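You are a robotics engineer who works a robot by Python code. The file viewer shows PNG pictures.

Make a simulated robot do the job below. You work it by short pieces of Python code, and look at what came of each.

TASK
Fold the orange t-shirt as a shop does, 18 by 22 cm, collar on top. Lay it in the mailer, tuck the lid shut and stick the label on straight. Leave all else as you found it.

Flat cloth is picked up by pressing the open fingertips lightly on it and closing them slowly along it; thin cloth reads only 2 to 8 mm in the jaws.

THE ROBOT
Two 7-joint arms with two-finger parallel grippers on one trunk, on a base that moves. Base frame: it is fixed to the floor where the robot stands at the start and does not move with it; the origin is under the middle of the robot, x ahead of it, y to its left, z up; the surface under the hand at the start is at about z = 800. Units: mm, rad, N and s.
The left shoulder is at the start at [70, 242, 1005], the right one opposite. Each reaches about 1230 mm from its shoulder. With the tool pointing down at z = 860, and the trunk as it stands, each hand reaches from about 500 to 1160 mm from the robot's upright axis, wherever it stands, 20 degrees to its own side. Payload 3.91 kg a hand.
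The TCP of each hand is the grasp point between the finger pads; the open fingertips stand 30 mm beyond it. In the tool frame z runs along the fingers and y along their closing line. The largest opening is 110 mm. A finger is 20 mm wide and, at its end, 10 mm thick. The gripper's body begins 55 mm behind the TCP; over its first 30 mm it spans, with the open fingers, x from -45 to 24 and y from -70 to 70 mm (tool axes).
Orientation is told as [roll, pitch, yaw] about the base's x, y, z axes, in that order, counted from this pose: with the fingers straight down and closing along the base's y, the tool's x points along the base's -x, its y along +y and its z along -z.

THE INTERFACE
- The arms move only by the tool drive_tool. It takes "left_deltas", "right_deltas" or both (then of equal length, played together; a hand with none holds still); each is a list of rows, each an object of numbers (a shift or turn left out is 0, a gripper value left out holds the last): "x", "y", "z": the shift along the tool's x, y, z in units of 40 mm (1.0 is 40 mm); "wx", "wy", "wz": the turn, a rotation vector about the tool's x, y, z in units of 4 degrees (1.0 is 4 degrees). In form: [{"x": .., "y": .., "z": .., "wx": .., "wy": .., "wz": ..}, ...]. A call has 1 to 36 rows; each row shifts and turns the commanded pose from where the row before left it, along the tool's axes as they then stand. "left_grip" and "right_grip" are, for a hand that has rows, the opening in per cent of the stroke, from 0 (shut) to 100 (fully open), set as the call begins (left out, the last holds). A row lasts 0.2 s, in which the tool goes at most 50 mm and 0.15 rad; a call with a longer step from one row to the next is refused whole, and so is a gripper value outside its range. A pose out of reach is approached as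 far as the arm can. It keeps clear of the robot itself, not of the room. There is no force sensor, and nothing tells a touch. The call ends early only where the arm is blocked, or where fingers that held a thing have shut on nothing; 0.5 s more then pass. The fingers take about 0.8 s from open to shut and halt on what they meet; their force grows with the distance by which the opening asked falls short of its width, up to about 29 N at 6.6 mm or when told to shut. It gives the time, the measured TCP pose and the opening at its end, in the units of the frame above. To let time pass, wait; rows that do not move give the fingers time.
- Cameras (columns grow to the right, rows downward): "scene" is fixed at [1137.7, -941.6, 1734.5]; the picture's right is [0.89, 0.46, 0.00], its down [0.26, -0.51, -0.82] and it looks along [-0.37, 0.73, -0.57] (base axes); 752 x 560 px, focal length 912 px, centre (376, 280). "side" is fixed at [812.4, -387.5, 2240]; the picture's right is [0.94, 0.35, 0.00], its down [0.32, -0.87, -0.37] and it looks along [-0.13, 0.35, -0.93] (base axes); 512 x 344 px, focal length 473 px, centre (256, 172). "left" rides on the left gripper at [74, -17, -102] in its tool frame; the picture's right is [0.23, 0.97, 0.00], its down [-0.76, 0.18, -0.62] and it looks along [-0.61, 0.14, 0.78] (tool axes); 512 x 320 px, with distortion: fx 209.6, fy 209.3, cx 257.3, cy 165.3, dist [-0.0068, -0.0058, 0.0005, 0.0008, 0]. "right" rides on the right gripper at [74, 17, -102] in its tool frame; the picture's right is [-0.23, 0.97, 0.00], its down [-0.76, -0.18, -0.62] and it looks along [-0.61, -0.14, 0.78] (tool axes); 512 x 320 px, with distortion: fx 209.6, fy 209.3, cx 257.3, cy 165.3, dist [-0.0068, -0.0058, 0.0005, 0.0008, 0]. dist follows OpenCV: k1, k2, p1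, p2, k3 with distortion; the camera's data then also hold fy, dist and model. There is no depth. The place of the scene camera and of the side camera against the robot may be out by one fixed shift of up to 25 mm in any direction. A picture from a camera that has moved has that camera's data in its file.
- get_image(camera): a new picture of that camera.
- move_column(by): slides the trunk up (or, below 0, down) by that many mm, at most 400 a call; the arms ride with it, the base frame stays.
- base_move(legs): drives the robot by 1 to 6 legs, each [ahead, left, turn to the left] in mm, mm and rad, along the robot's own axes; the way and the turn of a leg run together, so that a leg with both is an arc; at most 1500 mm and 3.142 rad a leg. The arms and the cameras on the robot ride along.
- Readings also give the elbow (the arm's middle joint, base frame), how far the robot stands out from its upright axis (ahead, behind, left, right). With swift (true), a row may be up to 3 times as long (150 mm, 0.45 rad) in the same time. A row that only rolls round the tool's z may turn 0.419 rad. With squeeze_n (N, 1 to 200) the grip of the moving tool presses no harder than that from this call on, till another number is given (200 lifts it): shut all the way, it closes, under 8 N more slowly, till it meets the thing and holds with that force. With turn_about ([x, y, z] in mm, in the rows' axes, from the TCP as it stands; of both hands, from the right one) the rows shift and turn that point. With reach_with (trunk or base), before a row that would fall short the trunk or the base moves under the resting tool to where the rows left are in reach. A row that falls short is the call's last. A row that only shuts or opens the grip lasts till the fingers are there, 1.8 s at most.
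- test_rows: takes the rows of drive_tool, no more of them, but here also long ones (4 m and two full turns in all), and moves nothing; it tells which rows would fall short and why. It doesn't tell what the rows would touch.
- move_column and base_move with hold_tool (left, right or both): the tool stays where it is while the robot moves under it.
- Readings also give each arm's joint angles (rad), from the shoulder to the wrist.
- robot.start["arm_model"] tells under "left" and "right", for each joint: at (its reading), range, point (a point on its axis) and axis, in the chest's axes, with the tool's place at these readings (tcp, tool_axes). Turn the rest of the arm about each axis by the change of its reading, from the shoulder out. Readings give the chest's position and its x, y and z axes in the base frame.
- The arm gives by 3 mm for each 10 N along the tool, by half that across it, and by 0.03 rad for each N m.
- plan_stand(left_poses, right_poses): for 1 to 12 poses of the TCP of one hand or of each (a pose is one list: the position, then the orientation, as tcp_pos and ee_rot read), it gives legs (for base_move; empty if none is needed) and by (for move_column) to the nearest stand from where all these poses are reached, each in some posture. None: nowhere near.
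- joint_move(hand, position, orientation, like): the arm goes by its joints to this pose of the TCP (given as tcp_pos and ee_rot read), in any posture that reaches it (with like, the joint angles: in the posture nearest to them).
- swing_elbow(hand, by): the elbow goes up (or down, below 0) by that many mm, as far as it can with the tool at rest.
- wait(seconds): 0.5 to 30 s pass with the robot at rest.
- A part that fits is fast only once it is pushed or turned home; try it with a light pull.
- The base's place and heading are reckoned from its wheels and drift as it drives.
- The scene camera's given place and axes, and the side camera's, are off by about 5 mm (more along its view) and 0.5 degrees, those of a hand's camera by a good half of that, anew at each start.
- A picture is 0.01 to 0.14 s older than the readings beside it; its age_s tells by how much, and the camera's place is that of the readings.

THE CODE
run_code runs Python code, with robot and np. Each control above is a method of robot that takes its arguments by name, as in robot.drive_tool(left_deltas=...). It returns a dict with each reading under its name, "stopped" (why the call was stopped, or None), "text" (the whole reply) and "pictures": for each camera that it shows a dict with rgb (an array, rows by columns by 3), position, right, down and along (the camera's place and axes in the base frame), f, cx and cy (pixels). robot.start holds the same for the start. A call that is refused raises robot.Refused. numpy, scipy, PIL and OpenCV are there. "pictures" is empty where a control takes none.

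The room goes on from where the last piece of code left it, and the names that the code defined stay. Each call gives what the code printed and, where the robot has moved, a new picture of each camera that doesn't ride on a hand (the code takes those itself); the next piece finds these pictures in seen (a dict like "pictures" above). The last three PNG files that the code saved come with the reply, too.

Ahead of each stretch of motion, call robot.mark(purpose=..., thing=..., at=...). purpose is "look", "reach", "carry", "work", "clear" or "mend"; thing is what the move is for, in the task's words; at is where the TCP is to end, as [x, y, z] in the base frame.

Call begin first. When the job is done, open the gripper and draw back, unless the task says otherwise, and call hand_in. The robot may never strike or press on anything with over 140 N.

Request:
begin()

```text
The code runs in /workdir/runs/start0.
t: 0.0
left_tcp_pos: [606.6, 207.9, 1017.4]
left_ee_rot: [0.002, 0.002, 0.0]
left_finger_gap: 110.0
left_joint angles: [1.951, 0.944, -1.574, 2.136, 1.916, -1.703, 1.215]
left_elbow: [393.0, 659.0, 1134.0]
right_tcp_pos: [768.3, -388.9, 1110.8]
right_ee_rot: [0.0, 0.0, 0.0]
right_finger_gap: 110.0
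right_joint angles: [2.3, 0.929, -2.016, 1.637, -1.15, 1.698, -2.501]
right_elbow: [342.0, -656.0, 1226.0]
trunk travel left (down, up): [-450.0, 490.0]
robot x, y, heading: [0.1, -0.8, -0.0]
stands out: [830.0, 270.0, 740.0, 750.0]
chest position: [8.6, -0.6, 1004.0]
chest axes: [[1.0, 0.0, -0.0086], [0.0001, 1.0, 0.0006], [0.0086, -0.0006, 1.0]]
at 0 s; pictures: scene, side
```

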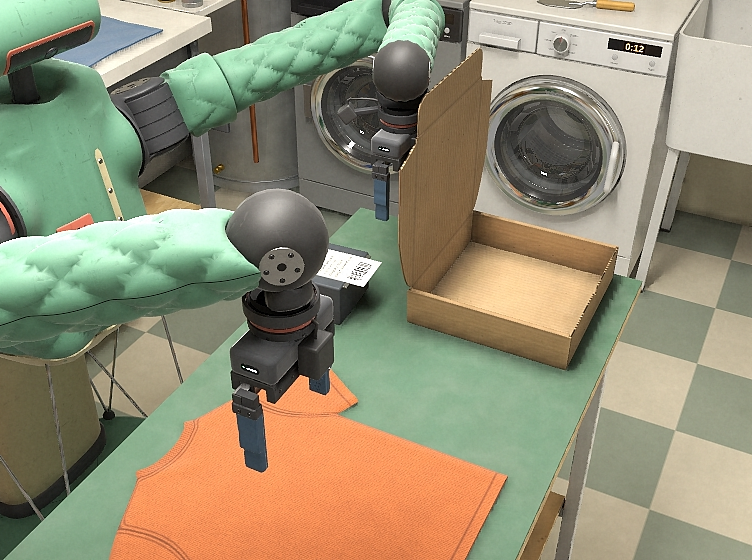

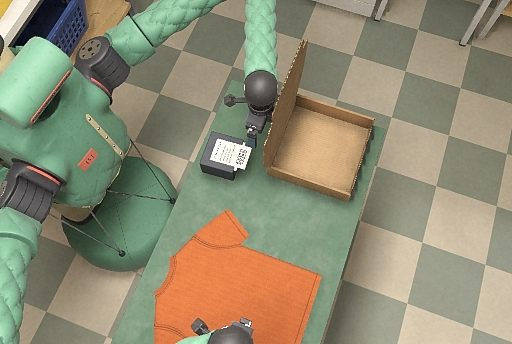

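```python
import numpy as np, cv2, json
from PIL import Image
print(robot.start.keys())
print({k:v for k,v in robot.start.items() if k not in ('pictures',)})
P={}
for c in ['scene','side','left','right']:
    r=robot.get_image(camera=c)
    p=r['pictures'][c]
    P[c]=p
    print(c,{k:v for k,v in p.items() if k!='rgb'})
    im=Image.fromarray(p['rgb']); im=im.resize((im.width*2,im.height*2),Image.LANCZOS); im.save(f'{c}0.png')
```

```text
dict_keys(['stopped', 'text', 't', 'left_tcp_pos', 'left_ee_rot', 'left_finger_gap', 'left_joint angles', 'left_elbow', 'right_tcp_pos', 'right_ee_rot', 'right_finger_gap', 'right_joint angles', 'right_elbow', 'trunk travel left (down, up)', 'robot x, y, heading', 'stands out', 'chest position', 'chest axes', 'pictures', 'arm_model'])
{'stopped': None, 'text': 't: 0.0\nleft_tcp_pos: [606.6, 207.9, 1017.4]\nleft_ee_rot: [0.002, 0.002, 0.0]\nleft_finger_gap: 110.0\nleft_joint angles: [1.951, 0.944, -1.574, 2.136, 1.916, -1.703, 1.215]\nleft_elbow: [393.0, 659.0, 1134.0]\nright_tcp_pos: [768.3, -388.9, 1110.8]\nright_ee_rot: [0.0, 0.0, 0.0]\nright_finger_gap: 110.0\nright_joint angles: [2.3, 0.929, -2.016, 1.637, -1.15, 1.698, -2.501]\nright_elbow: [342.0, -656.0, 1226.0]\ntrunk travel left (down, up): [-450.0, 490.0]\nrobot x, y, heading: [0.1, -0.8, -0.0]\nstands out: [830.0, 270.0, 740.0, 750.0]\nchest position: [8.6, -0.6, 1004.0]\nchest axes: [[1.0, 0.0, -0.0086], [0.0001, 1.0, 0.0006], [0.0086, -0.0006, 1.0]]', 't': 0.0, 'left_tcp_pos': [606.6, 207.9, 1017.4], 'left_ee_rot': [0.002, 0.002, 0.0], 'left_finger_gap': 110.0, 'left_joint angles': [1.951, 0.944, -1.574, 2.136, 1.916, -1.703, 1.215], 'left_elbow': [393.0, 659.0, 1134.0], 'right_tcp_pos': [768.3, -388.9, 1110.8], 'right_ee_rot': [0.0, 0.0, 0.0], 'right_finger_gap': 110.0,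 'right_joint angles': [2.3, 0.929, -2.016, 1.637, -1.15, 1.698, -2.501], 'right_elbow': [342.0, -656.0, 1226.0], 'trunk travel left (down, up)': [-450.0, 490.0], 'robot x, y, heading': [0.1, -0.8, -0.0], 'stands out': [830.0, 270.0, 740.0, 750.0], 'chest position': [8.6, -0.6, 1004.0], 'chest axes': [[1.0, 0.0, -0.0086], [0.0001, 1.0, 0.0006], [0.0086, -0.0006, 1.0]], 'arm_model': {'left': {'at': [1.9511, 0.9437, -1.57481, 2.13646, 1.9169, -1.70292, 1.21527], 'range': [[-1.15192, 2.96706], [-0.40143, 2.56563], [-2.56563, 2.56563], [0.03491, 2.51327], [-2.86234, 2.86234], [-2.00713, 2.00713], [-3.00197, 3.00197]], 'point': [[61.3, 156.5, 1.2], [61.3, 243.1, 1.1], [149.4, 374.5, 37.2], [382.8, 659.3, 132.5], [469.5, 524.6, 167.4], [585.9, 209.1, 214.1], [586.8, 209.1, 159.1]], 'axis': [[0.0, -1.0, 0.0006], [-0.3792, 0.0005, 0.9253], [-0.5429, -0.8099, -0.2221], [0.3763, 0.0018, -0.9265], [-0.3428, 0.9293, -0.1374], [-0.9374, -0.348, -0.0152], [-0.0163, 0.0, 0.9999]], 'slides': [False, False, False, False, False, False, False], 'tcp': [589.0, 209.1, 24.1], 'tool_axes': [[-0.9999, 0.0, -0.0163], [0.0001, 1.0, 0.0], [0.0163, 0.0, -0.9999]]}, 'right': {'at': [2.30034, 0.92904, -2.01638, 1.63764, -1.1507, 1.69803, -2.50141], 'range': [[-1.15192, 2.96706], [-0.40143, 2.56563], [-2.56563, 2.56563], [0.03491, 2.51327], [-2.86234, 2.86234], [-2.00713, 2.00713], [-3.00197, 3.00197]], 'point': [[61.3, -155.3, 1.4], [61.3, -241.9, 1.4], [133.2, -371.8, 66.8], [331.4, -654.9, 225.7], [476.6, -588.6, 263.4], [745.9, -387.5, 310.9], [746.8, -387.5, 255.9]], 'axis': [[0.0, -1.0, 0.0006], [0.6729, -0.0004, -0.7397], [0.4428, -0.8008, 0.4033], [-0.3518, 0.2586, 0.8997], [0.7933, 0.5925, 0.1399], [-0.5971, 0.8021, -0.0107], [0.0169, -0.0007, -0.9999]], 'slides': [False, False, False, False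, False, False, False], 'tcp': [749.1, -387.6, 120.9], 'tool_axes': [[-0.9999, 0.0001, -0.0169], [0.0001, 1.0, -0.0007], [0.0169, -0.0007, -0.9999]]}}}
scene {'position': array([1137.7, -941.6, 1734.5]), 'right': array([0.8895, 0.4569, 0.    ]), 'down': array([ 0.2625, -0.5109, -0.8186]), 'along': array([-0.374 ,  0.7281, -0.5744]), 'f': 912.4, 'cx': 376.0, 'cy': 280.0, 'age_s': 0.032}
side {'position': array([ 812.4, -387.5, 2240. ]), 'right': array([0.937 , 0.3493, 0.    ]), 'down': array([ 0.3242, -0.8697, -0.3722]), 'along': array([-0.13  ,  0.3487, -0.9282]), 'f': 472.6, 'cx': 256.0, 'cy': 172.0, 'age_s': 0.038}
left {'position': array([ 533.5,  190.9, 1120.6]), 'right': array([-0.2276,  0.9738,  0.0026]), 'down': array([0.7616, 0.1764, 0.6235]), 'along': array([ 0.6067,  0.1439, -0.7818]), 'f': 209.6, 'cx': 257.3, 'cy': 165.3, 'fy': 209.3, 'dist': array([-0.0068, -0.0058,  0.0005,  0.0008,  0.    ]), 'model': 'radial', 'age_s': 0.03}
right {'position': array([ 694.3, -371.6, 1212.9]), 'right': array([0.2268, 0.9739, 0.0021]), 'down': array([ 0.7615, -0.1787,  0.6231]), 'along': array([ 0.6073, -0.1397, -0.7821]), 'f': 209.6, 'cx': 257.3, 'cy': 165.3, 'fy': 209.3, 'dist': array([-0.0068, -0.0058,  0.0005,  0.0008,  0.    ]), 'model': 'radial', 'age_s': 0.049}
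at 0 s; pictures: side0.png, left0.png, right0.png
```

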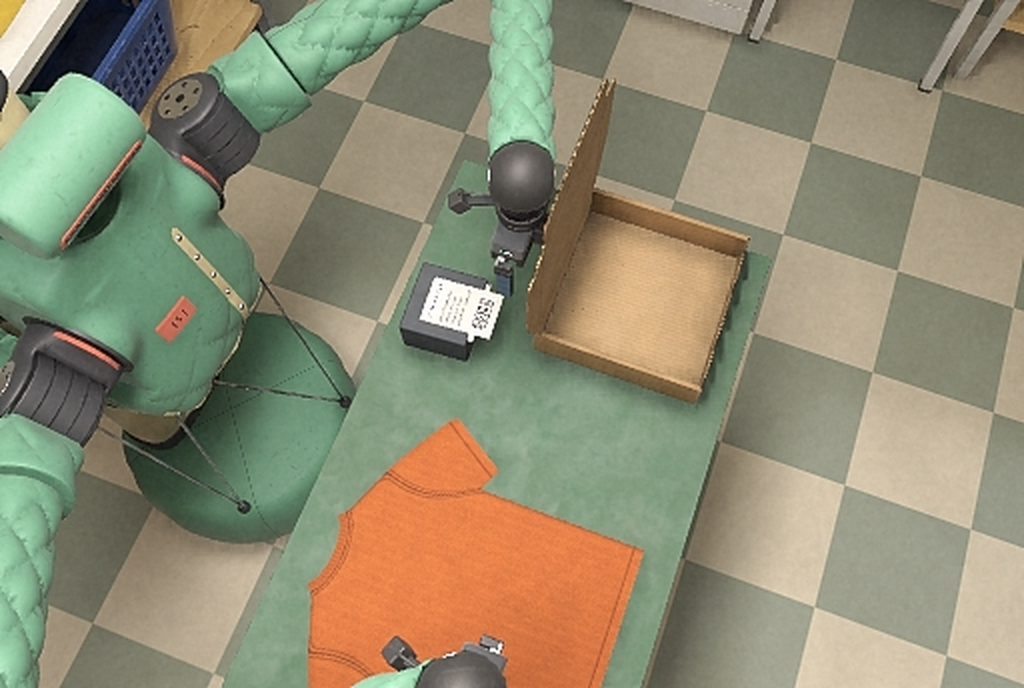

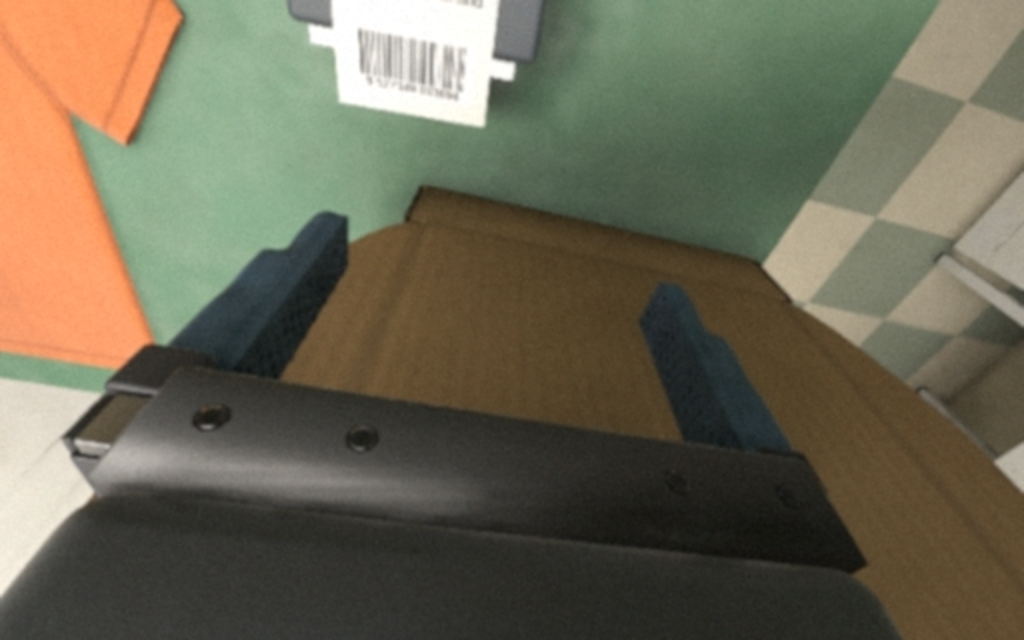

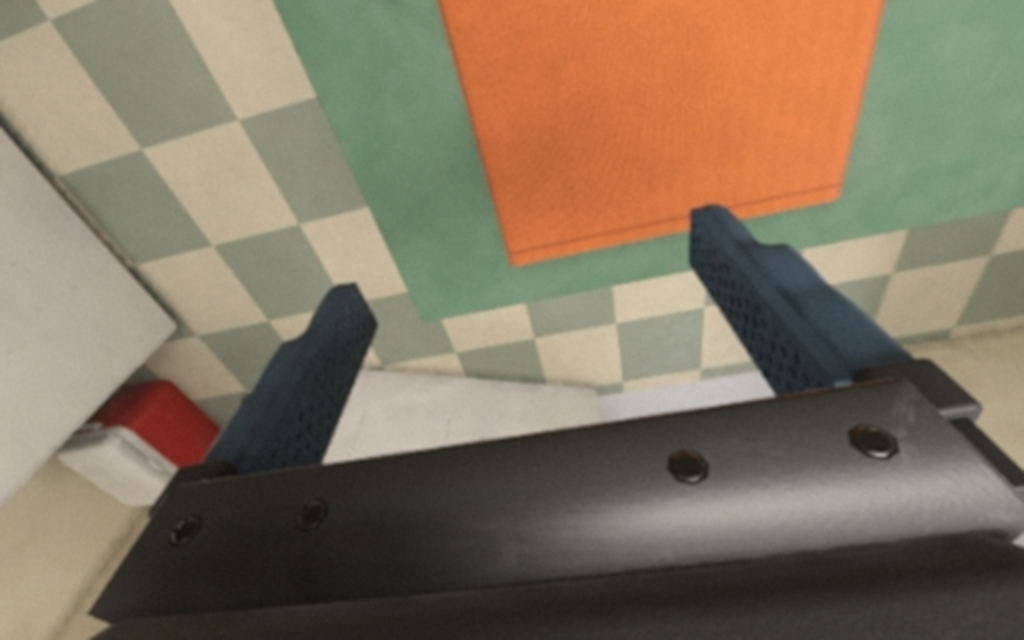

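View /workdir/runs/start0/scene0.png

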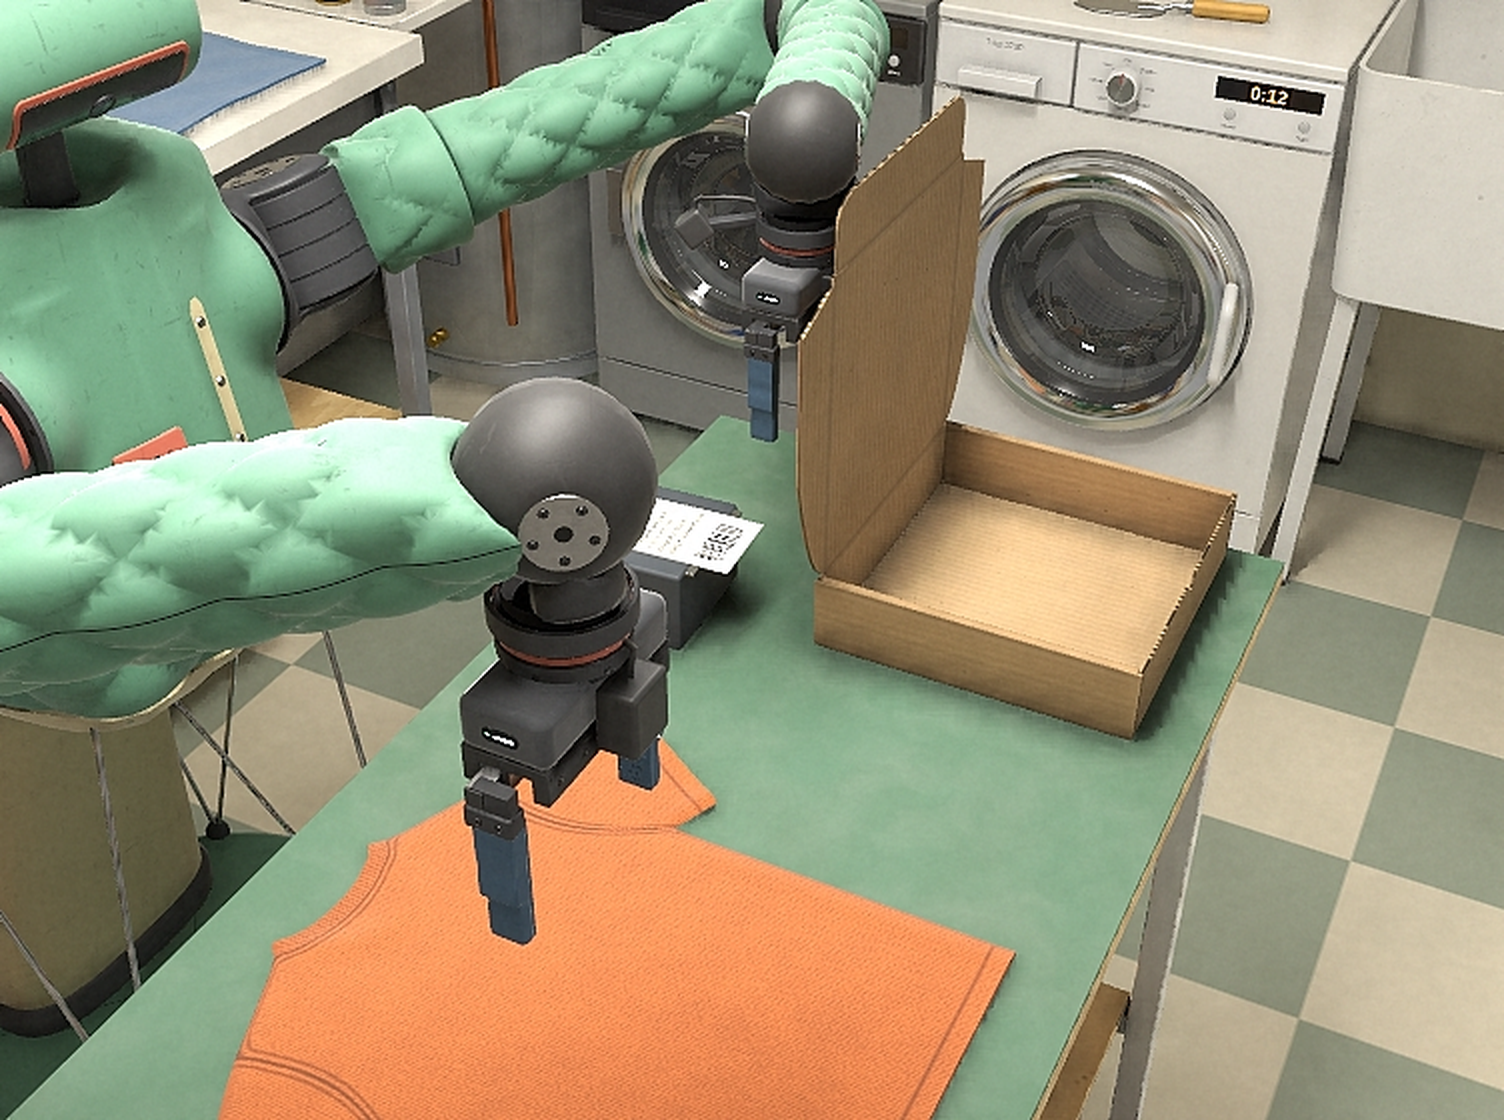

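```python
from scipy.spatial.transform import Rotation as Rot
def ray(p,u,v):
    f=p['f']; fy=p.get('fy',f)
    if 'dist' in p:
        K=np.array([[f,0,p['cx']],[0,fy,p['cy']],[0,0,1]])
        xy=cv2.undistortPoints(np.array([[[u,v]]],float),K,np.array(p['dist'],float))[0,0]
    else:
        xy=np.array([(u-p['cx'])/f,(v-p['cy'])/f])
    d=np.array(p['right'])*xy[0]+np.array(p['down'])*xy[1]+np.array(p['along'])
    return np.array(p['position'],float),d/np.linalg.norm(d)
def bp(p,u,v,z=800):
    o,d=ray(p,u,v); return o+d*(z-o[2])/d[2]
def proj(p,X):
    X=np.atleast_2d(np.array(X,float))-np.array(p['position'])
    c=np.stack([X@p['right'],X@p['down'],X@p['along']],1)
    x=c[:,0]/c[:,2]; y=c[:,1]/c[:,2]
    if 'dist' in p:
        k1,k2,p1,p2,k3=p['dist']; r2=x*x+y*y
        s=1+k1*r2+k2*r2**2+k3*r2**3
        x,y=x*s+2*p1*x*y+p2*(r2+2*x*x), y*s+p1*(r2+2*y*y)+2*p2*x*y
    return np.stack([p['cx']+p['f']*x,p['cy']+p.get('fy',p['f'])*y],1)
def tri(obs):
    A=np.zeros((3,3));b=np.zeros(3);rs=[]
    for p,u,v in obs:
        o,d=ray(p,u,v);M=np.eye(3)-np.outer(d,d);A+=M;b+=M@o;rs.append((o,M))
    X=np.linalg.solve(A,b)
    return X.round(1),[round(float(np.linalg.norm(M@(X-o))),1) for o,M in rs]
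def crop(p,x0,y0,x1,y1,s,name,grid=True):
    im=Image.fromarray(p['rgb'][y0:y1,x0:x1]).resize(((x1-x0)*s,(y1-y0)*s),Image.BICUBIC)
    a=np.array(im)
    if grid:
        st=10 if s>=5 else 20
        for x in range((x0//st+1)*st,x1,st):
            X=int((x-x0+0.5)*s); cv2.line(a,(X,0),(X,8),(255,255,0),1); 
            if x%(2*st)==0: cv2.putText(a,str(x),(X-12,20),0,0.4,(255,255,0),1)
        for y in range((y0//st+1)*st,y1,st):
            Y=int((y-y0+0.5)*s); cv2.line(a,(0,Y),(8,Y),(255,255,0),1)
            if y%(2*st)==0: cv2.putText(a,str(y),(10,Y+4),0,0.4,(255,255,0),1)
    Image.fromarray(a).save(name)
def ortho(p,z,x0,x1,y0,y1,s=1.5,name=None,grid=50):
    # picture: up=+x, left=+y
    W=int((y1-y0)*s);H=int((x1-x0)*s)
    yy,xx=np.meshgrid(y1-(np.arange(W)+.5)/s,x1-(np.arange(H)+.5)/s)
    pts=np.stack([xx.ravel(),yy.ravel(),np.full(xx.size,z)],1)
    uv=proj(p,pts).astype(np.float32)
    dep=(pts-p['position'])@p['along']
    uv[dep<=1]=-10
    a=cv2.remap(p['rgb'],uv[:,0].reshape(H,W),uv[:,1].reshape(H,W),cv2.INTER_CUBIC)
    if name:
        b=a.copy()
        if grid:
            ov=b.copy()
            for x in range(int(np.ceil(x0/grid))*grid,int(x1)+1,grid):
                Y=int((x1-x)*s);cv2.line(ov,(0,Y),(W,Y),(255,255,255),1);cv2.putText(b,str(x),(2,Y-2),0,0.4,(255,255,0),1);cv2.putText(ov,str(x),(2,Y-2),0,0.4,(255,255,0),1)
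            for y in range(int(np.ceil(y0/grid))*grid,int(y1)+1,grid):
                X=int((y1-y)*s);cv2.line(ov,(X,0),(X,H),(255,255,255),1);cv2.putText(b,str(y),(X+2,12),0,0.4,(255,255,0),1);cv2.putText(ov,str(y),(X+2,12),0,0.4,(255,255,0),1)
            b=cv2.addWeighted(b,0.72,ov,0.28,0)
        Image.fromarray(b).save(name)
    return a
P0=dict(P)
crop(P['scene'],380,30,650,390,4,'a.png')
crop(P['side'],190,25,400,215,6,'b.png')
ortho(P['side'],800,300,1100,-750,500,1.2,'c.png')
```

```text
at 0 s; pictures: a.png, b.png, c.png
```

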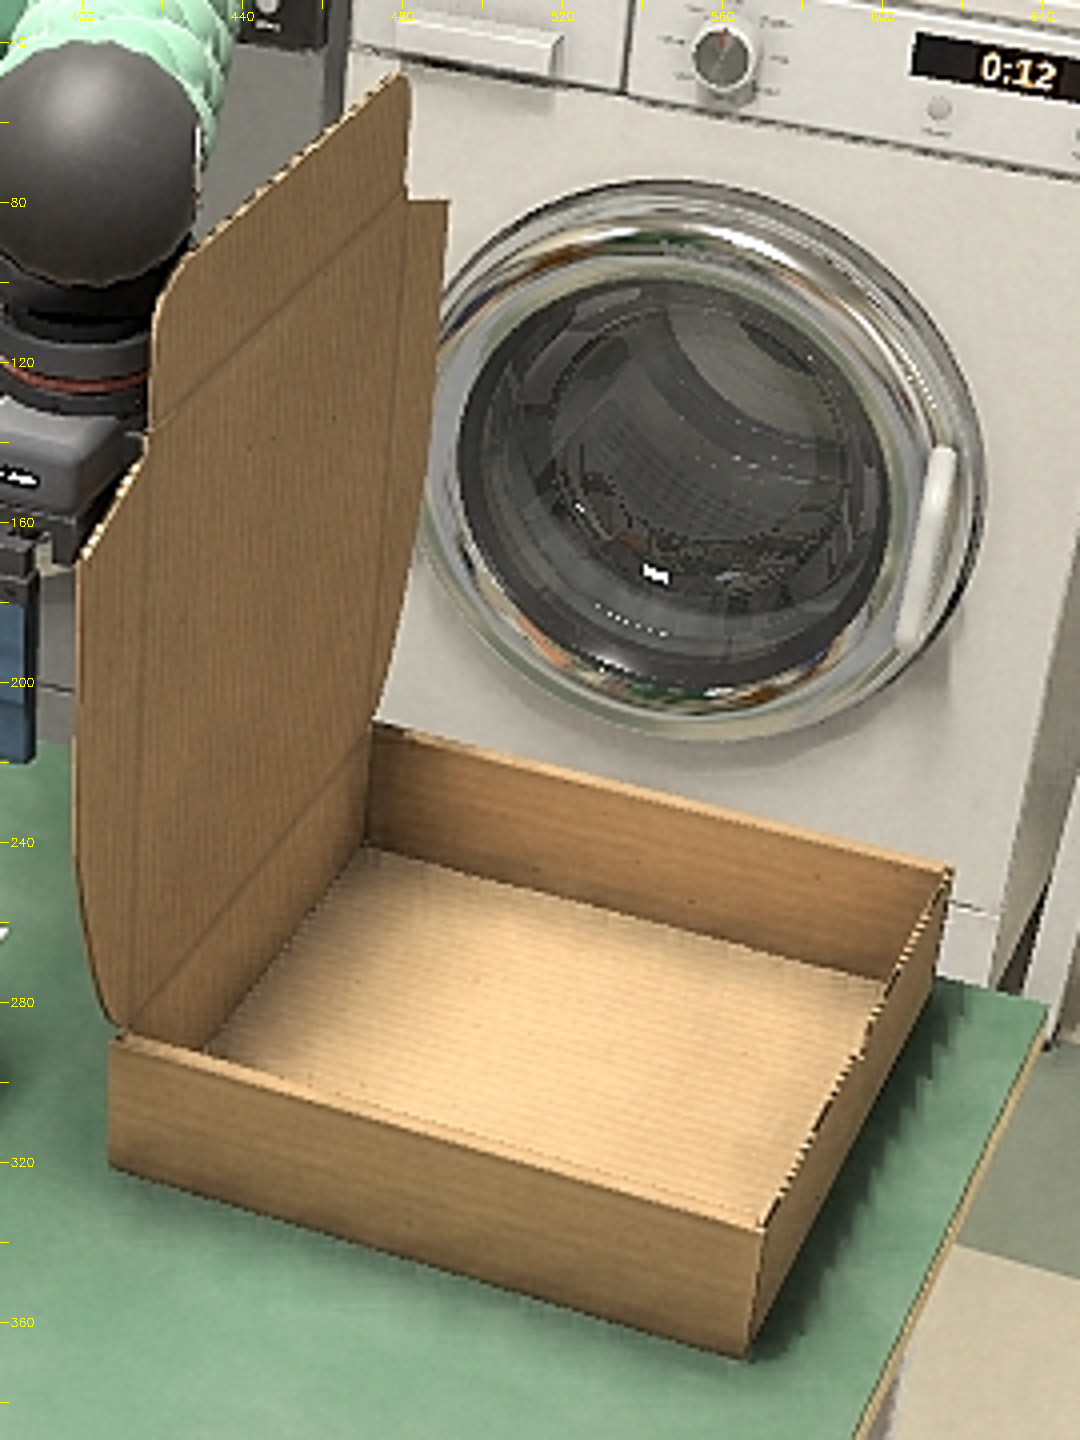

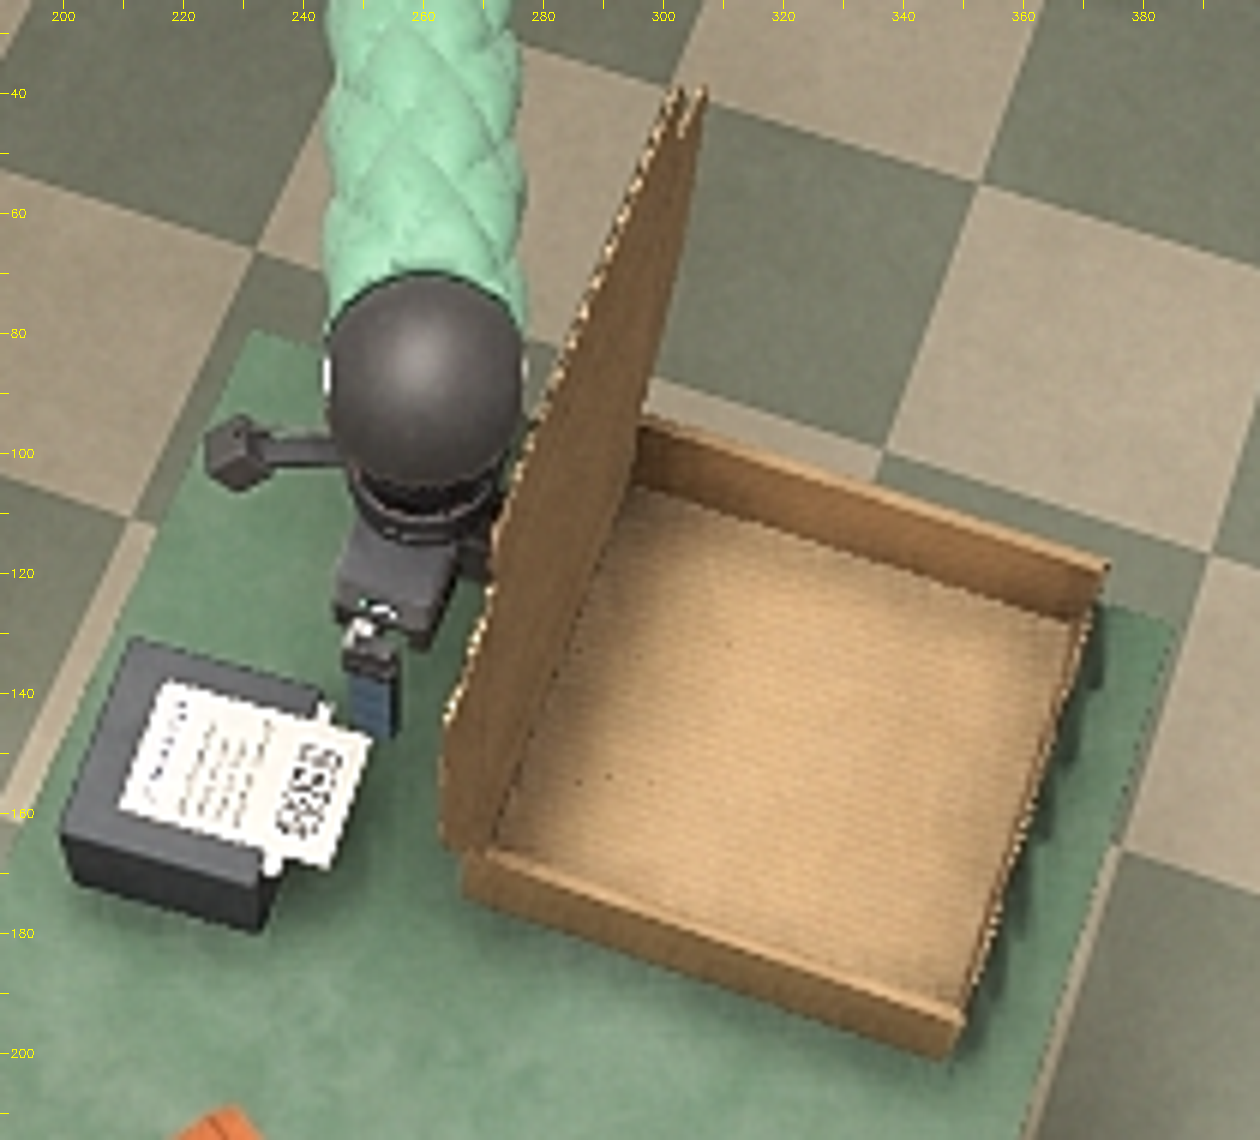

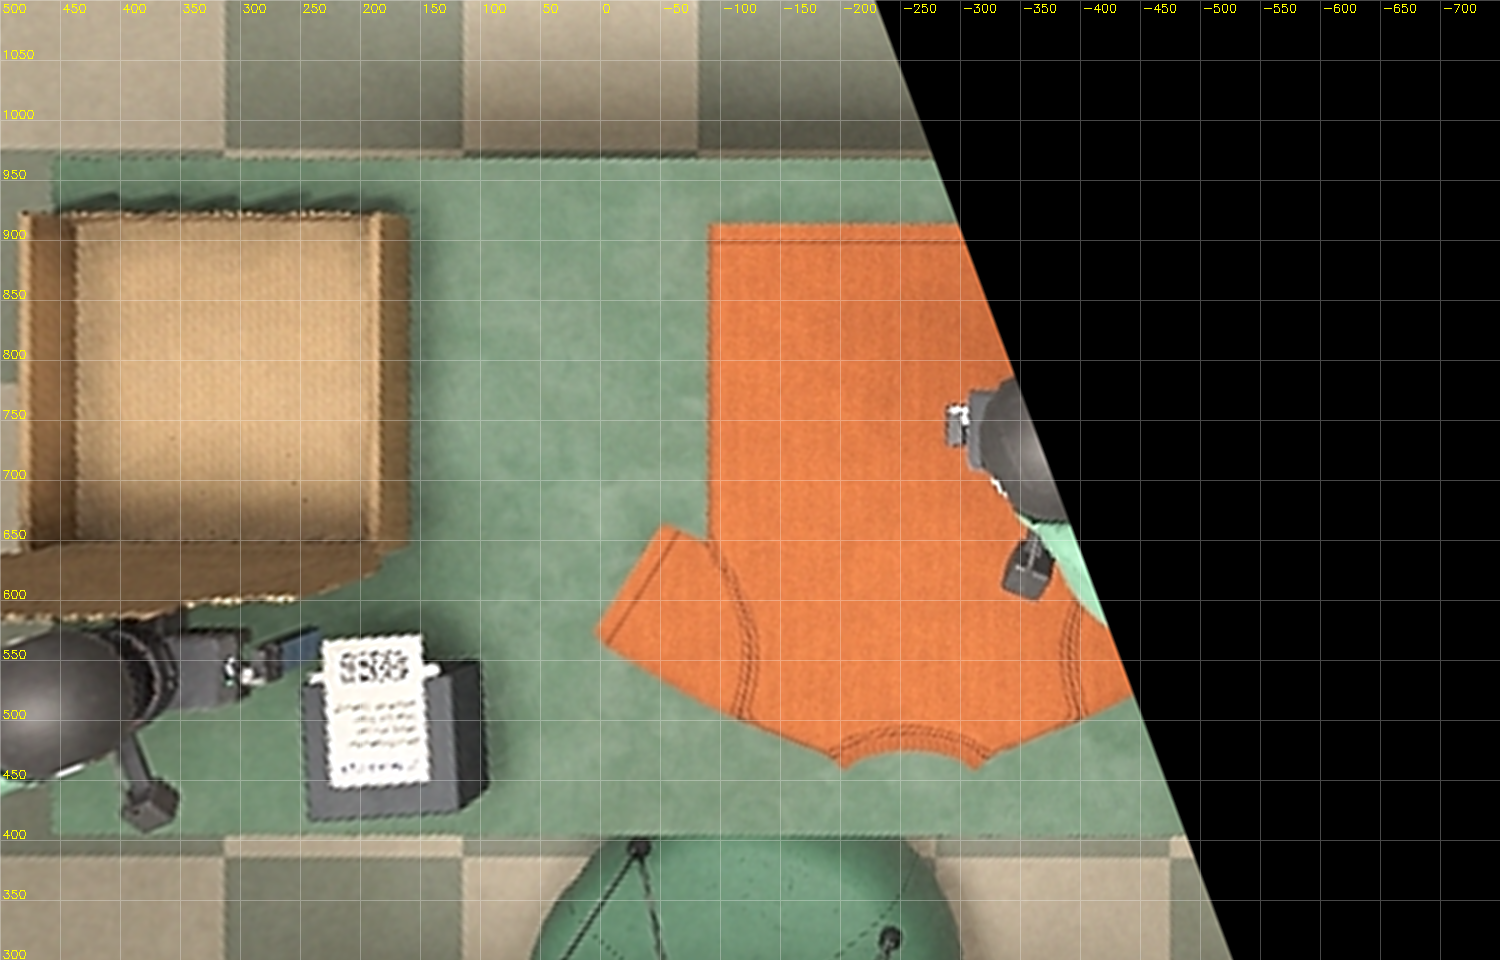

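```python
crop(P['scene'],100,330,530,560,3,'a.png')
crop(P['left'],0,0,300,200,5,'b.png')
crop(P['right'],130,0,512,180,4,'c.png')
```

```text
at 0 s; pictures: a.png, b.png, c.png
```

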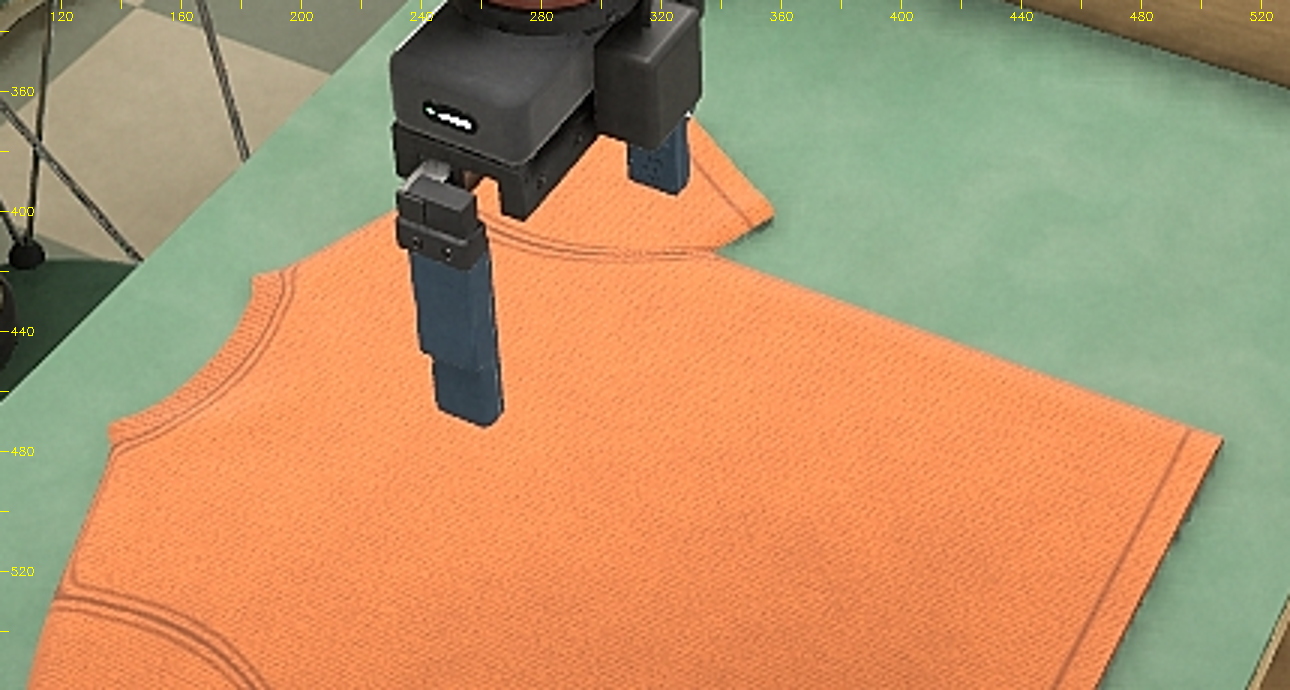

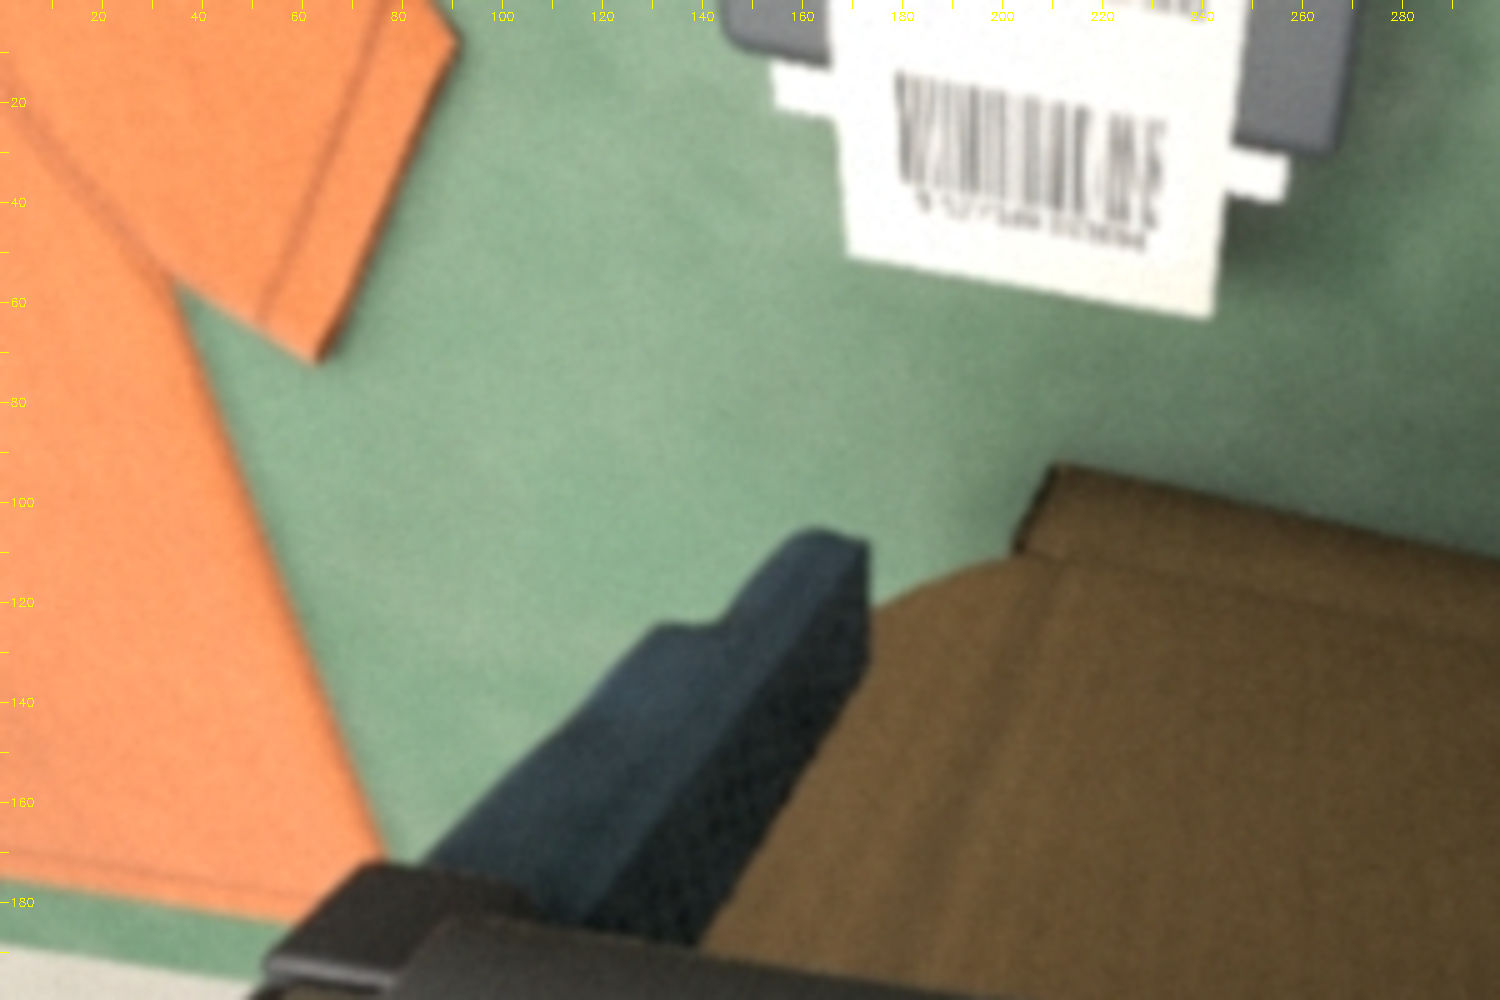

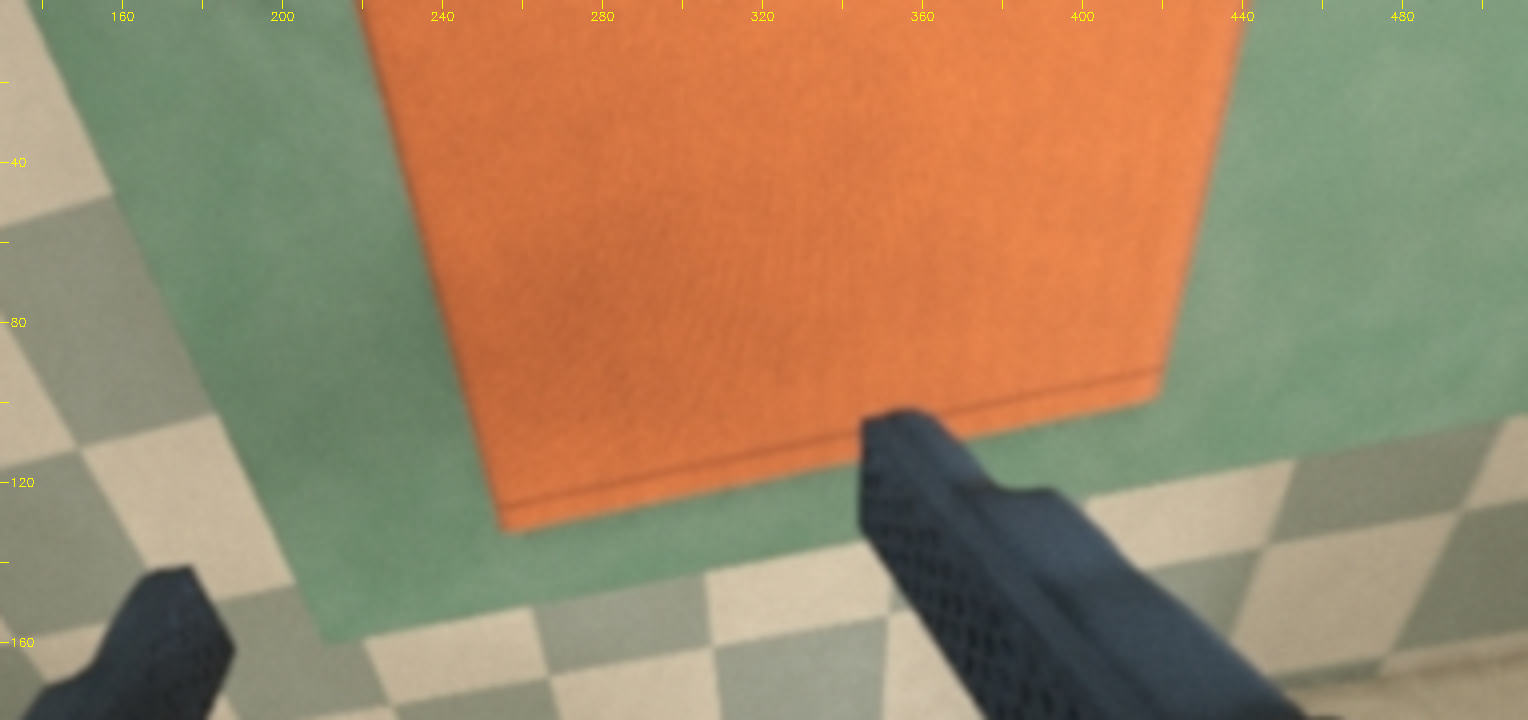

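```python
crop(P['scene'],300,170,430,340,7,'a.png')
crop(P['side'],130,195,340,344,7,'b.png')
ortho(P['scene'],800,380,1000,-560,60,1.8,'c.png')
```

```text
at 0 s; pictures: a.png, b.png, c.png
```

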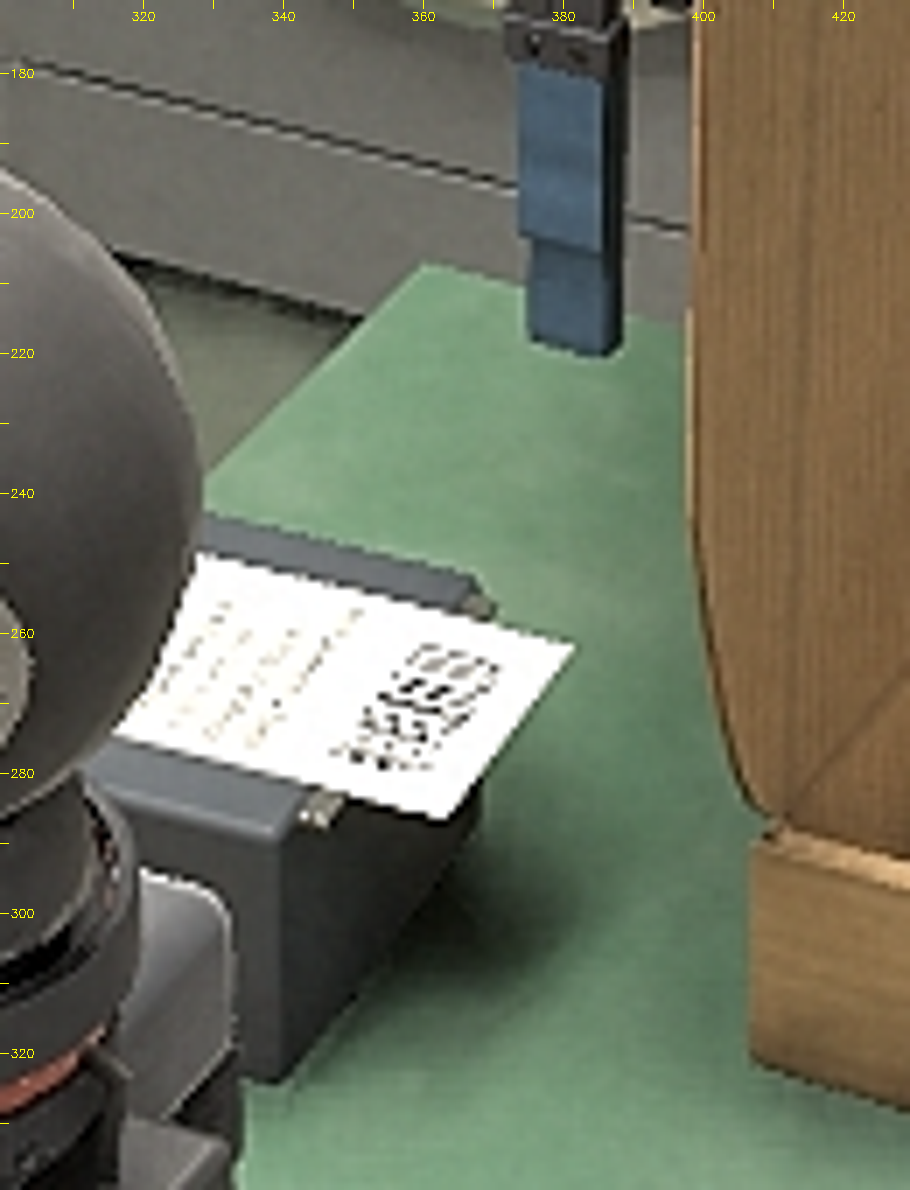

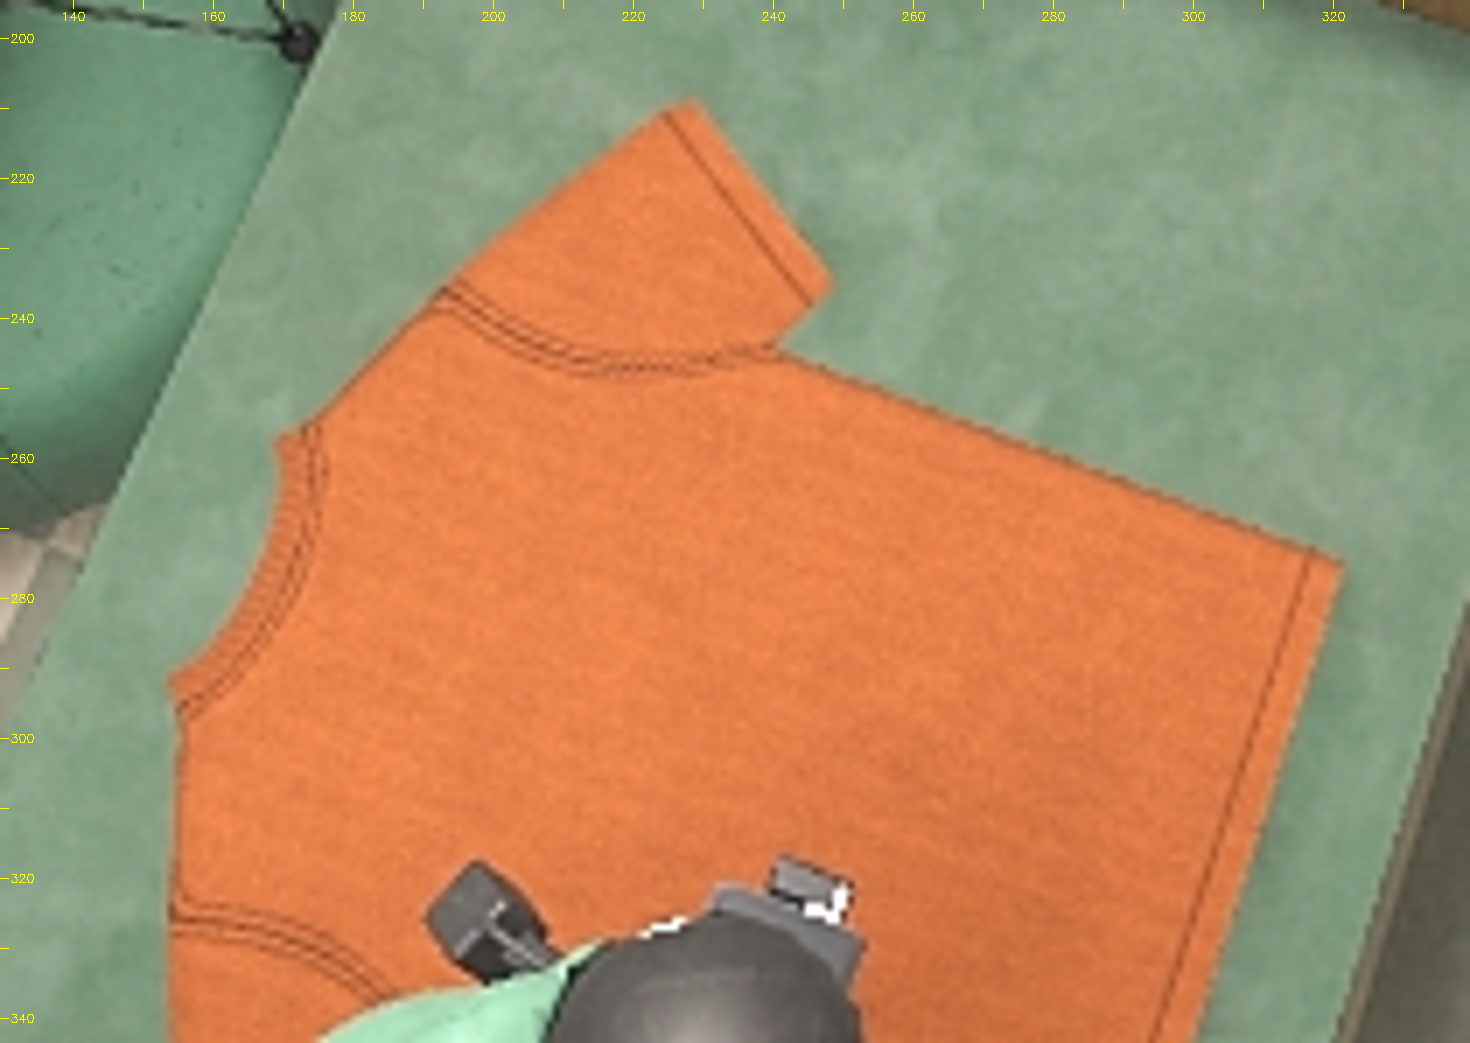

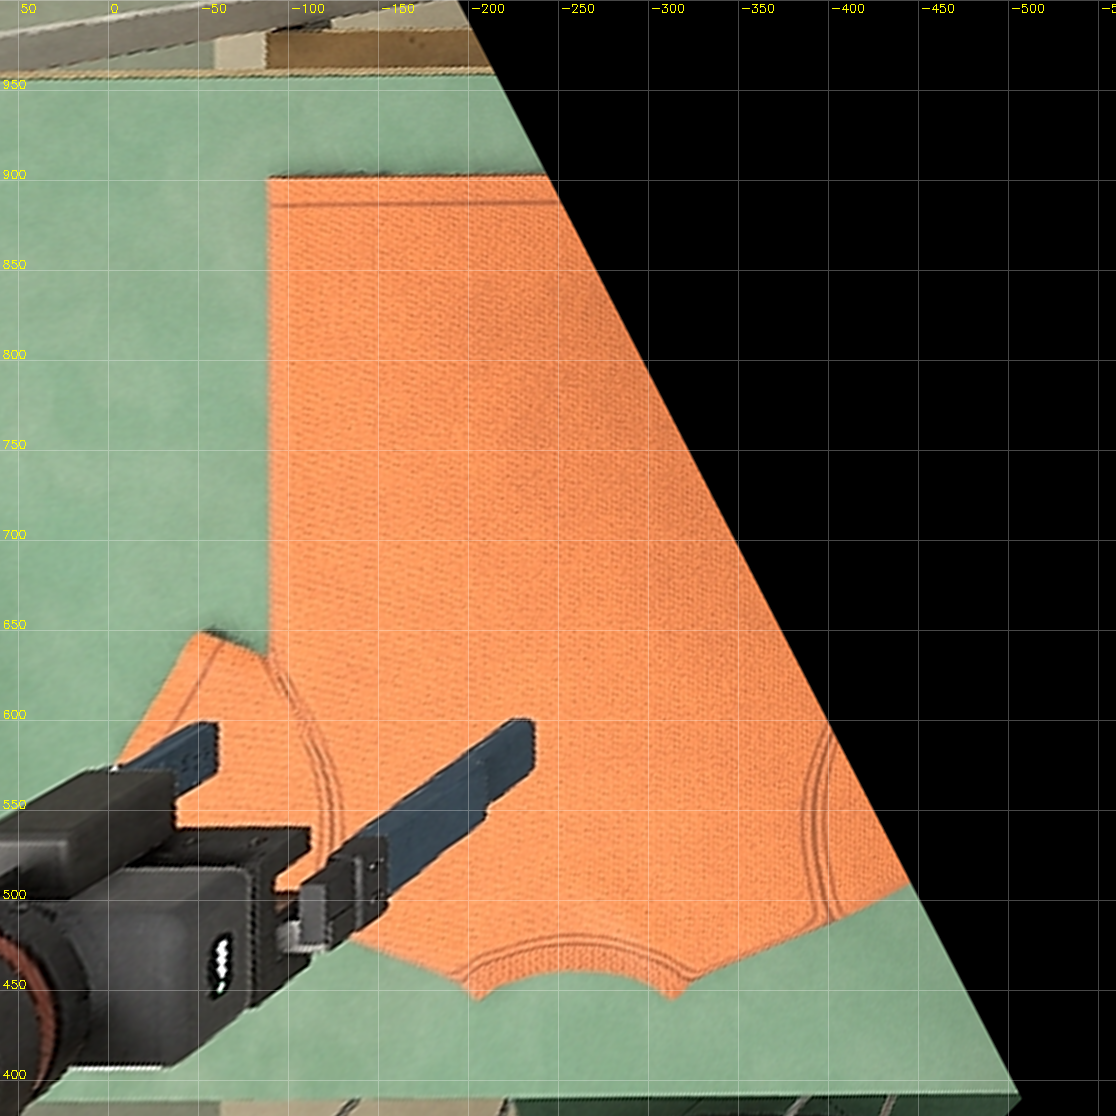

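```python
from scipy.optimize import least_squares
def adj(p,dp,dr):
    q=dict(p);R=Rot.from_rotvec(dr).as_matrix()
    q['position']=np.array(p['position'])+dp
    for k in('right','down','along'): q[k]=R@np.array(p[k])
    return q
obs={
'H1':dict(scene=(507.2,475.8),side=(321.4,275.2),right=(419.3,98.8)),
'S2':dict(scene=(357.5,401.5),side=(248.8,235.4),left=(63.3,72.3)),
'S1':dict(side=(228.6,208.5),left=(91.7,7.9)),
'A':dict(scene=(338.2,412.8),side=(240.6,244.1),left=(34.5,55.3)),
'CL':dict(scene=(183.2,421.8),side=(168.8,256.9)),
'CR':dict(scene=(135.2,472.2),side=(153.5,291.8)),
'L1':dict(scene=(363.4,286.8),side=(244.2,169.2),left=(168.9,50.7)),
'L2':dict(scene=(381.8,261.8),side=(251.3,147.5),left=(242.1,63.1)),
'B1':dict(scene=(406.5,320.8),side=(266.7,173.7),left=(210.1,92.1)),
'B2':dict(scene=(566.5,369),side=(347.5,201.2)),
'T1':dict(scene=(360.1,206.9),side=(231.7,79.7)),
'T2':dict(scene=(641.2,280.2),side=(385.8,128.8)),
}
known=[('scene',(253.7,468.8),(768.3,-452.9,1080.8)),('scene',(317,392.2),(768.3,-333.9,1080.8)),('scene',(380.6,219.6),(606.6,143.9,987.4)),('side',(252.2,147.3),(606.6,143.9,987.4))]
names=list(obs);cams=['scene','side','left','right']
X0=np.array([tri([(P0[c],*uv) for c,uv in obs[n].items()])[0] for n in names])
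for n,x in zip(names,X0): print(n,x)
ontable={'B1':0,'B2':0,'T1':0,'T2':0,'H1':3,'S2':3,'S1':3,'A':3,'CL':3,'CR':3}
def unpack(v):
    s=v[:3];C={}
    for i,c in enumerate(cams):
        w=v[3+6*i:9+6*i];C[c]=adj(P0[c],w[:3]+(s if i<2 else 0),w[3:])
    return s,C,v[27],v[28:].reshape(-1,3)
def res(v):
    s,C,zt,X=unpack(v);r=list(s/14)
    for i,c in enumerate(cams):
        w=v[3+6*i:9+6*i];k=1 if i<2 else .55
        r+=list(w[:3]/(4*k))+list(w[3:]/(0.006*k))
    for n,x in zip(names,X):
        for c,uv in obs[n].items(): r+=list((proj(C[c],x)[0]-uv)/0.6)
        if n in ontable: r.append((x[2]-zt-ontable[n])/1.5)
    for c,uv,x in known: r+=list((proj(C[c],x)[0]-uv)/1.0)
    r.append((zt-800)/5)
    return np.array(r)
sol=least_squares(res,np.r_[np.zeros(27),800,X0.ravel()],x_scale=np.r_[np.ones(3),np.tile([1,1,1,.001,.001,.001],4),1,np.ones(X0.size)])
s,C,zt,X=unpack(sol.x)
cov=np.linalg.inv(sol.jac.T@sol.jac)
print('cost',sol.cost,'shift',s,'zt',zt,np.sqrt(cov[27,27]))
print(sol.x[3:27].reshape(4,6).round(4))
for n,x in zip(names,X): print(n,x.round(1))
print('H2',bp(C['right'],255.3,133,zt+3),'Tcorner',bp(C['right'],211,161,zt))
```

```text
H1 [909.5 -99.4 816.9]
S2 [664.1 -58.4 812.9]
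S1 [579.3   2.4 816.8]
A [649.7 -92.2 811.3]
CL [ 454.  -207.1  805.7]
CR [ 455.7 -317.6  806.9]
L1 [584.7 112.8 888.5]
L2 [579.7 186.3 892.6]
B1 [645.5 147.9 819.1]
B2 [913.7 154.3 811.2]
T1 [401.5 442.9 812.4]
T2 [960.1 444.6 813.5]
cost 11.754483259594902 shift [  2.65811611   0.25557967 -10.46230227] zt 801.2297539919488 1.8488808950148776
[[-1.4221e+00  2.3740e-01 -5.3660e-01  1.1000e-03 -5.0000e-03 -9.5000e-03]
 [ 1.6389e+00 -2.1660e-01 -3.1760e-01 -2.9000e-03 -2.2000e-03  3.0000e-03]
 [-2.2482e+00  7.1450e-01 -1.6390e-01 -3.0000e-04  1.5000e-03  1.6000e-03]
 [ 5.9690e-01 -3.3018e+00 -1.9136e+00 -4.2000e-03  4.0000e-04 -2.0000e-03]]
H1 [918.6 -98.5 803.8]
S2 [672.3 -61.3 804.1]
S1 [582.5  -3.1 804.2]
A [657.4 -95.1 803.6]
CL [ 468.7 -211.   803.5]
CR [ 469.9 -319.9  804. ]
L1 [592.6 112.  875.6]
L2 [587.1 188.6 876. ]
B1 [654.1 148.4 803. ]
B2 [924.7 152.6 801.4]
T1 [414.9 441.8 801.6]
T2 [971.6 444.4 801.3]
H2 [ 920.48796517 -433.32927945  804.22975399] Tcorner [ 973.75096478 -558.48790955  801.22975399]
at 0 s; pictures: none, as the robot has not moved
```

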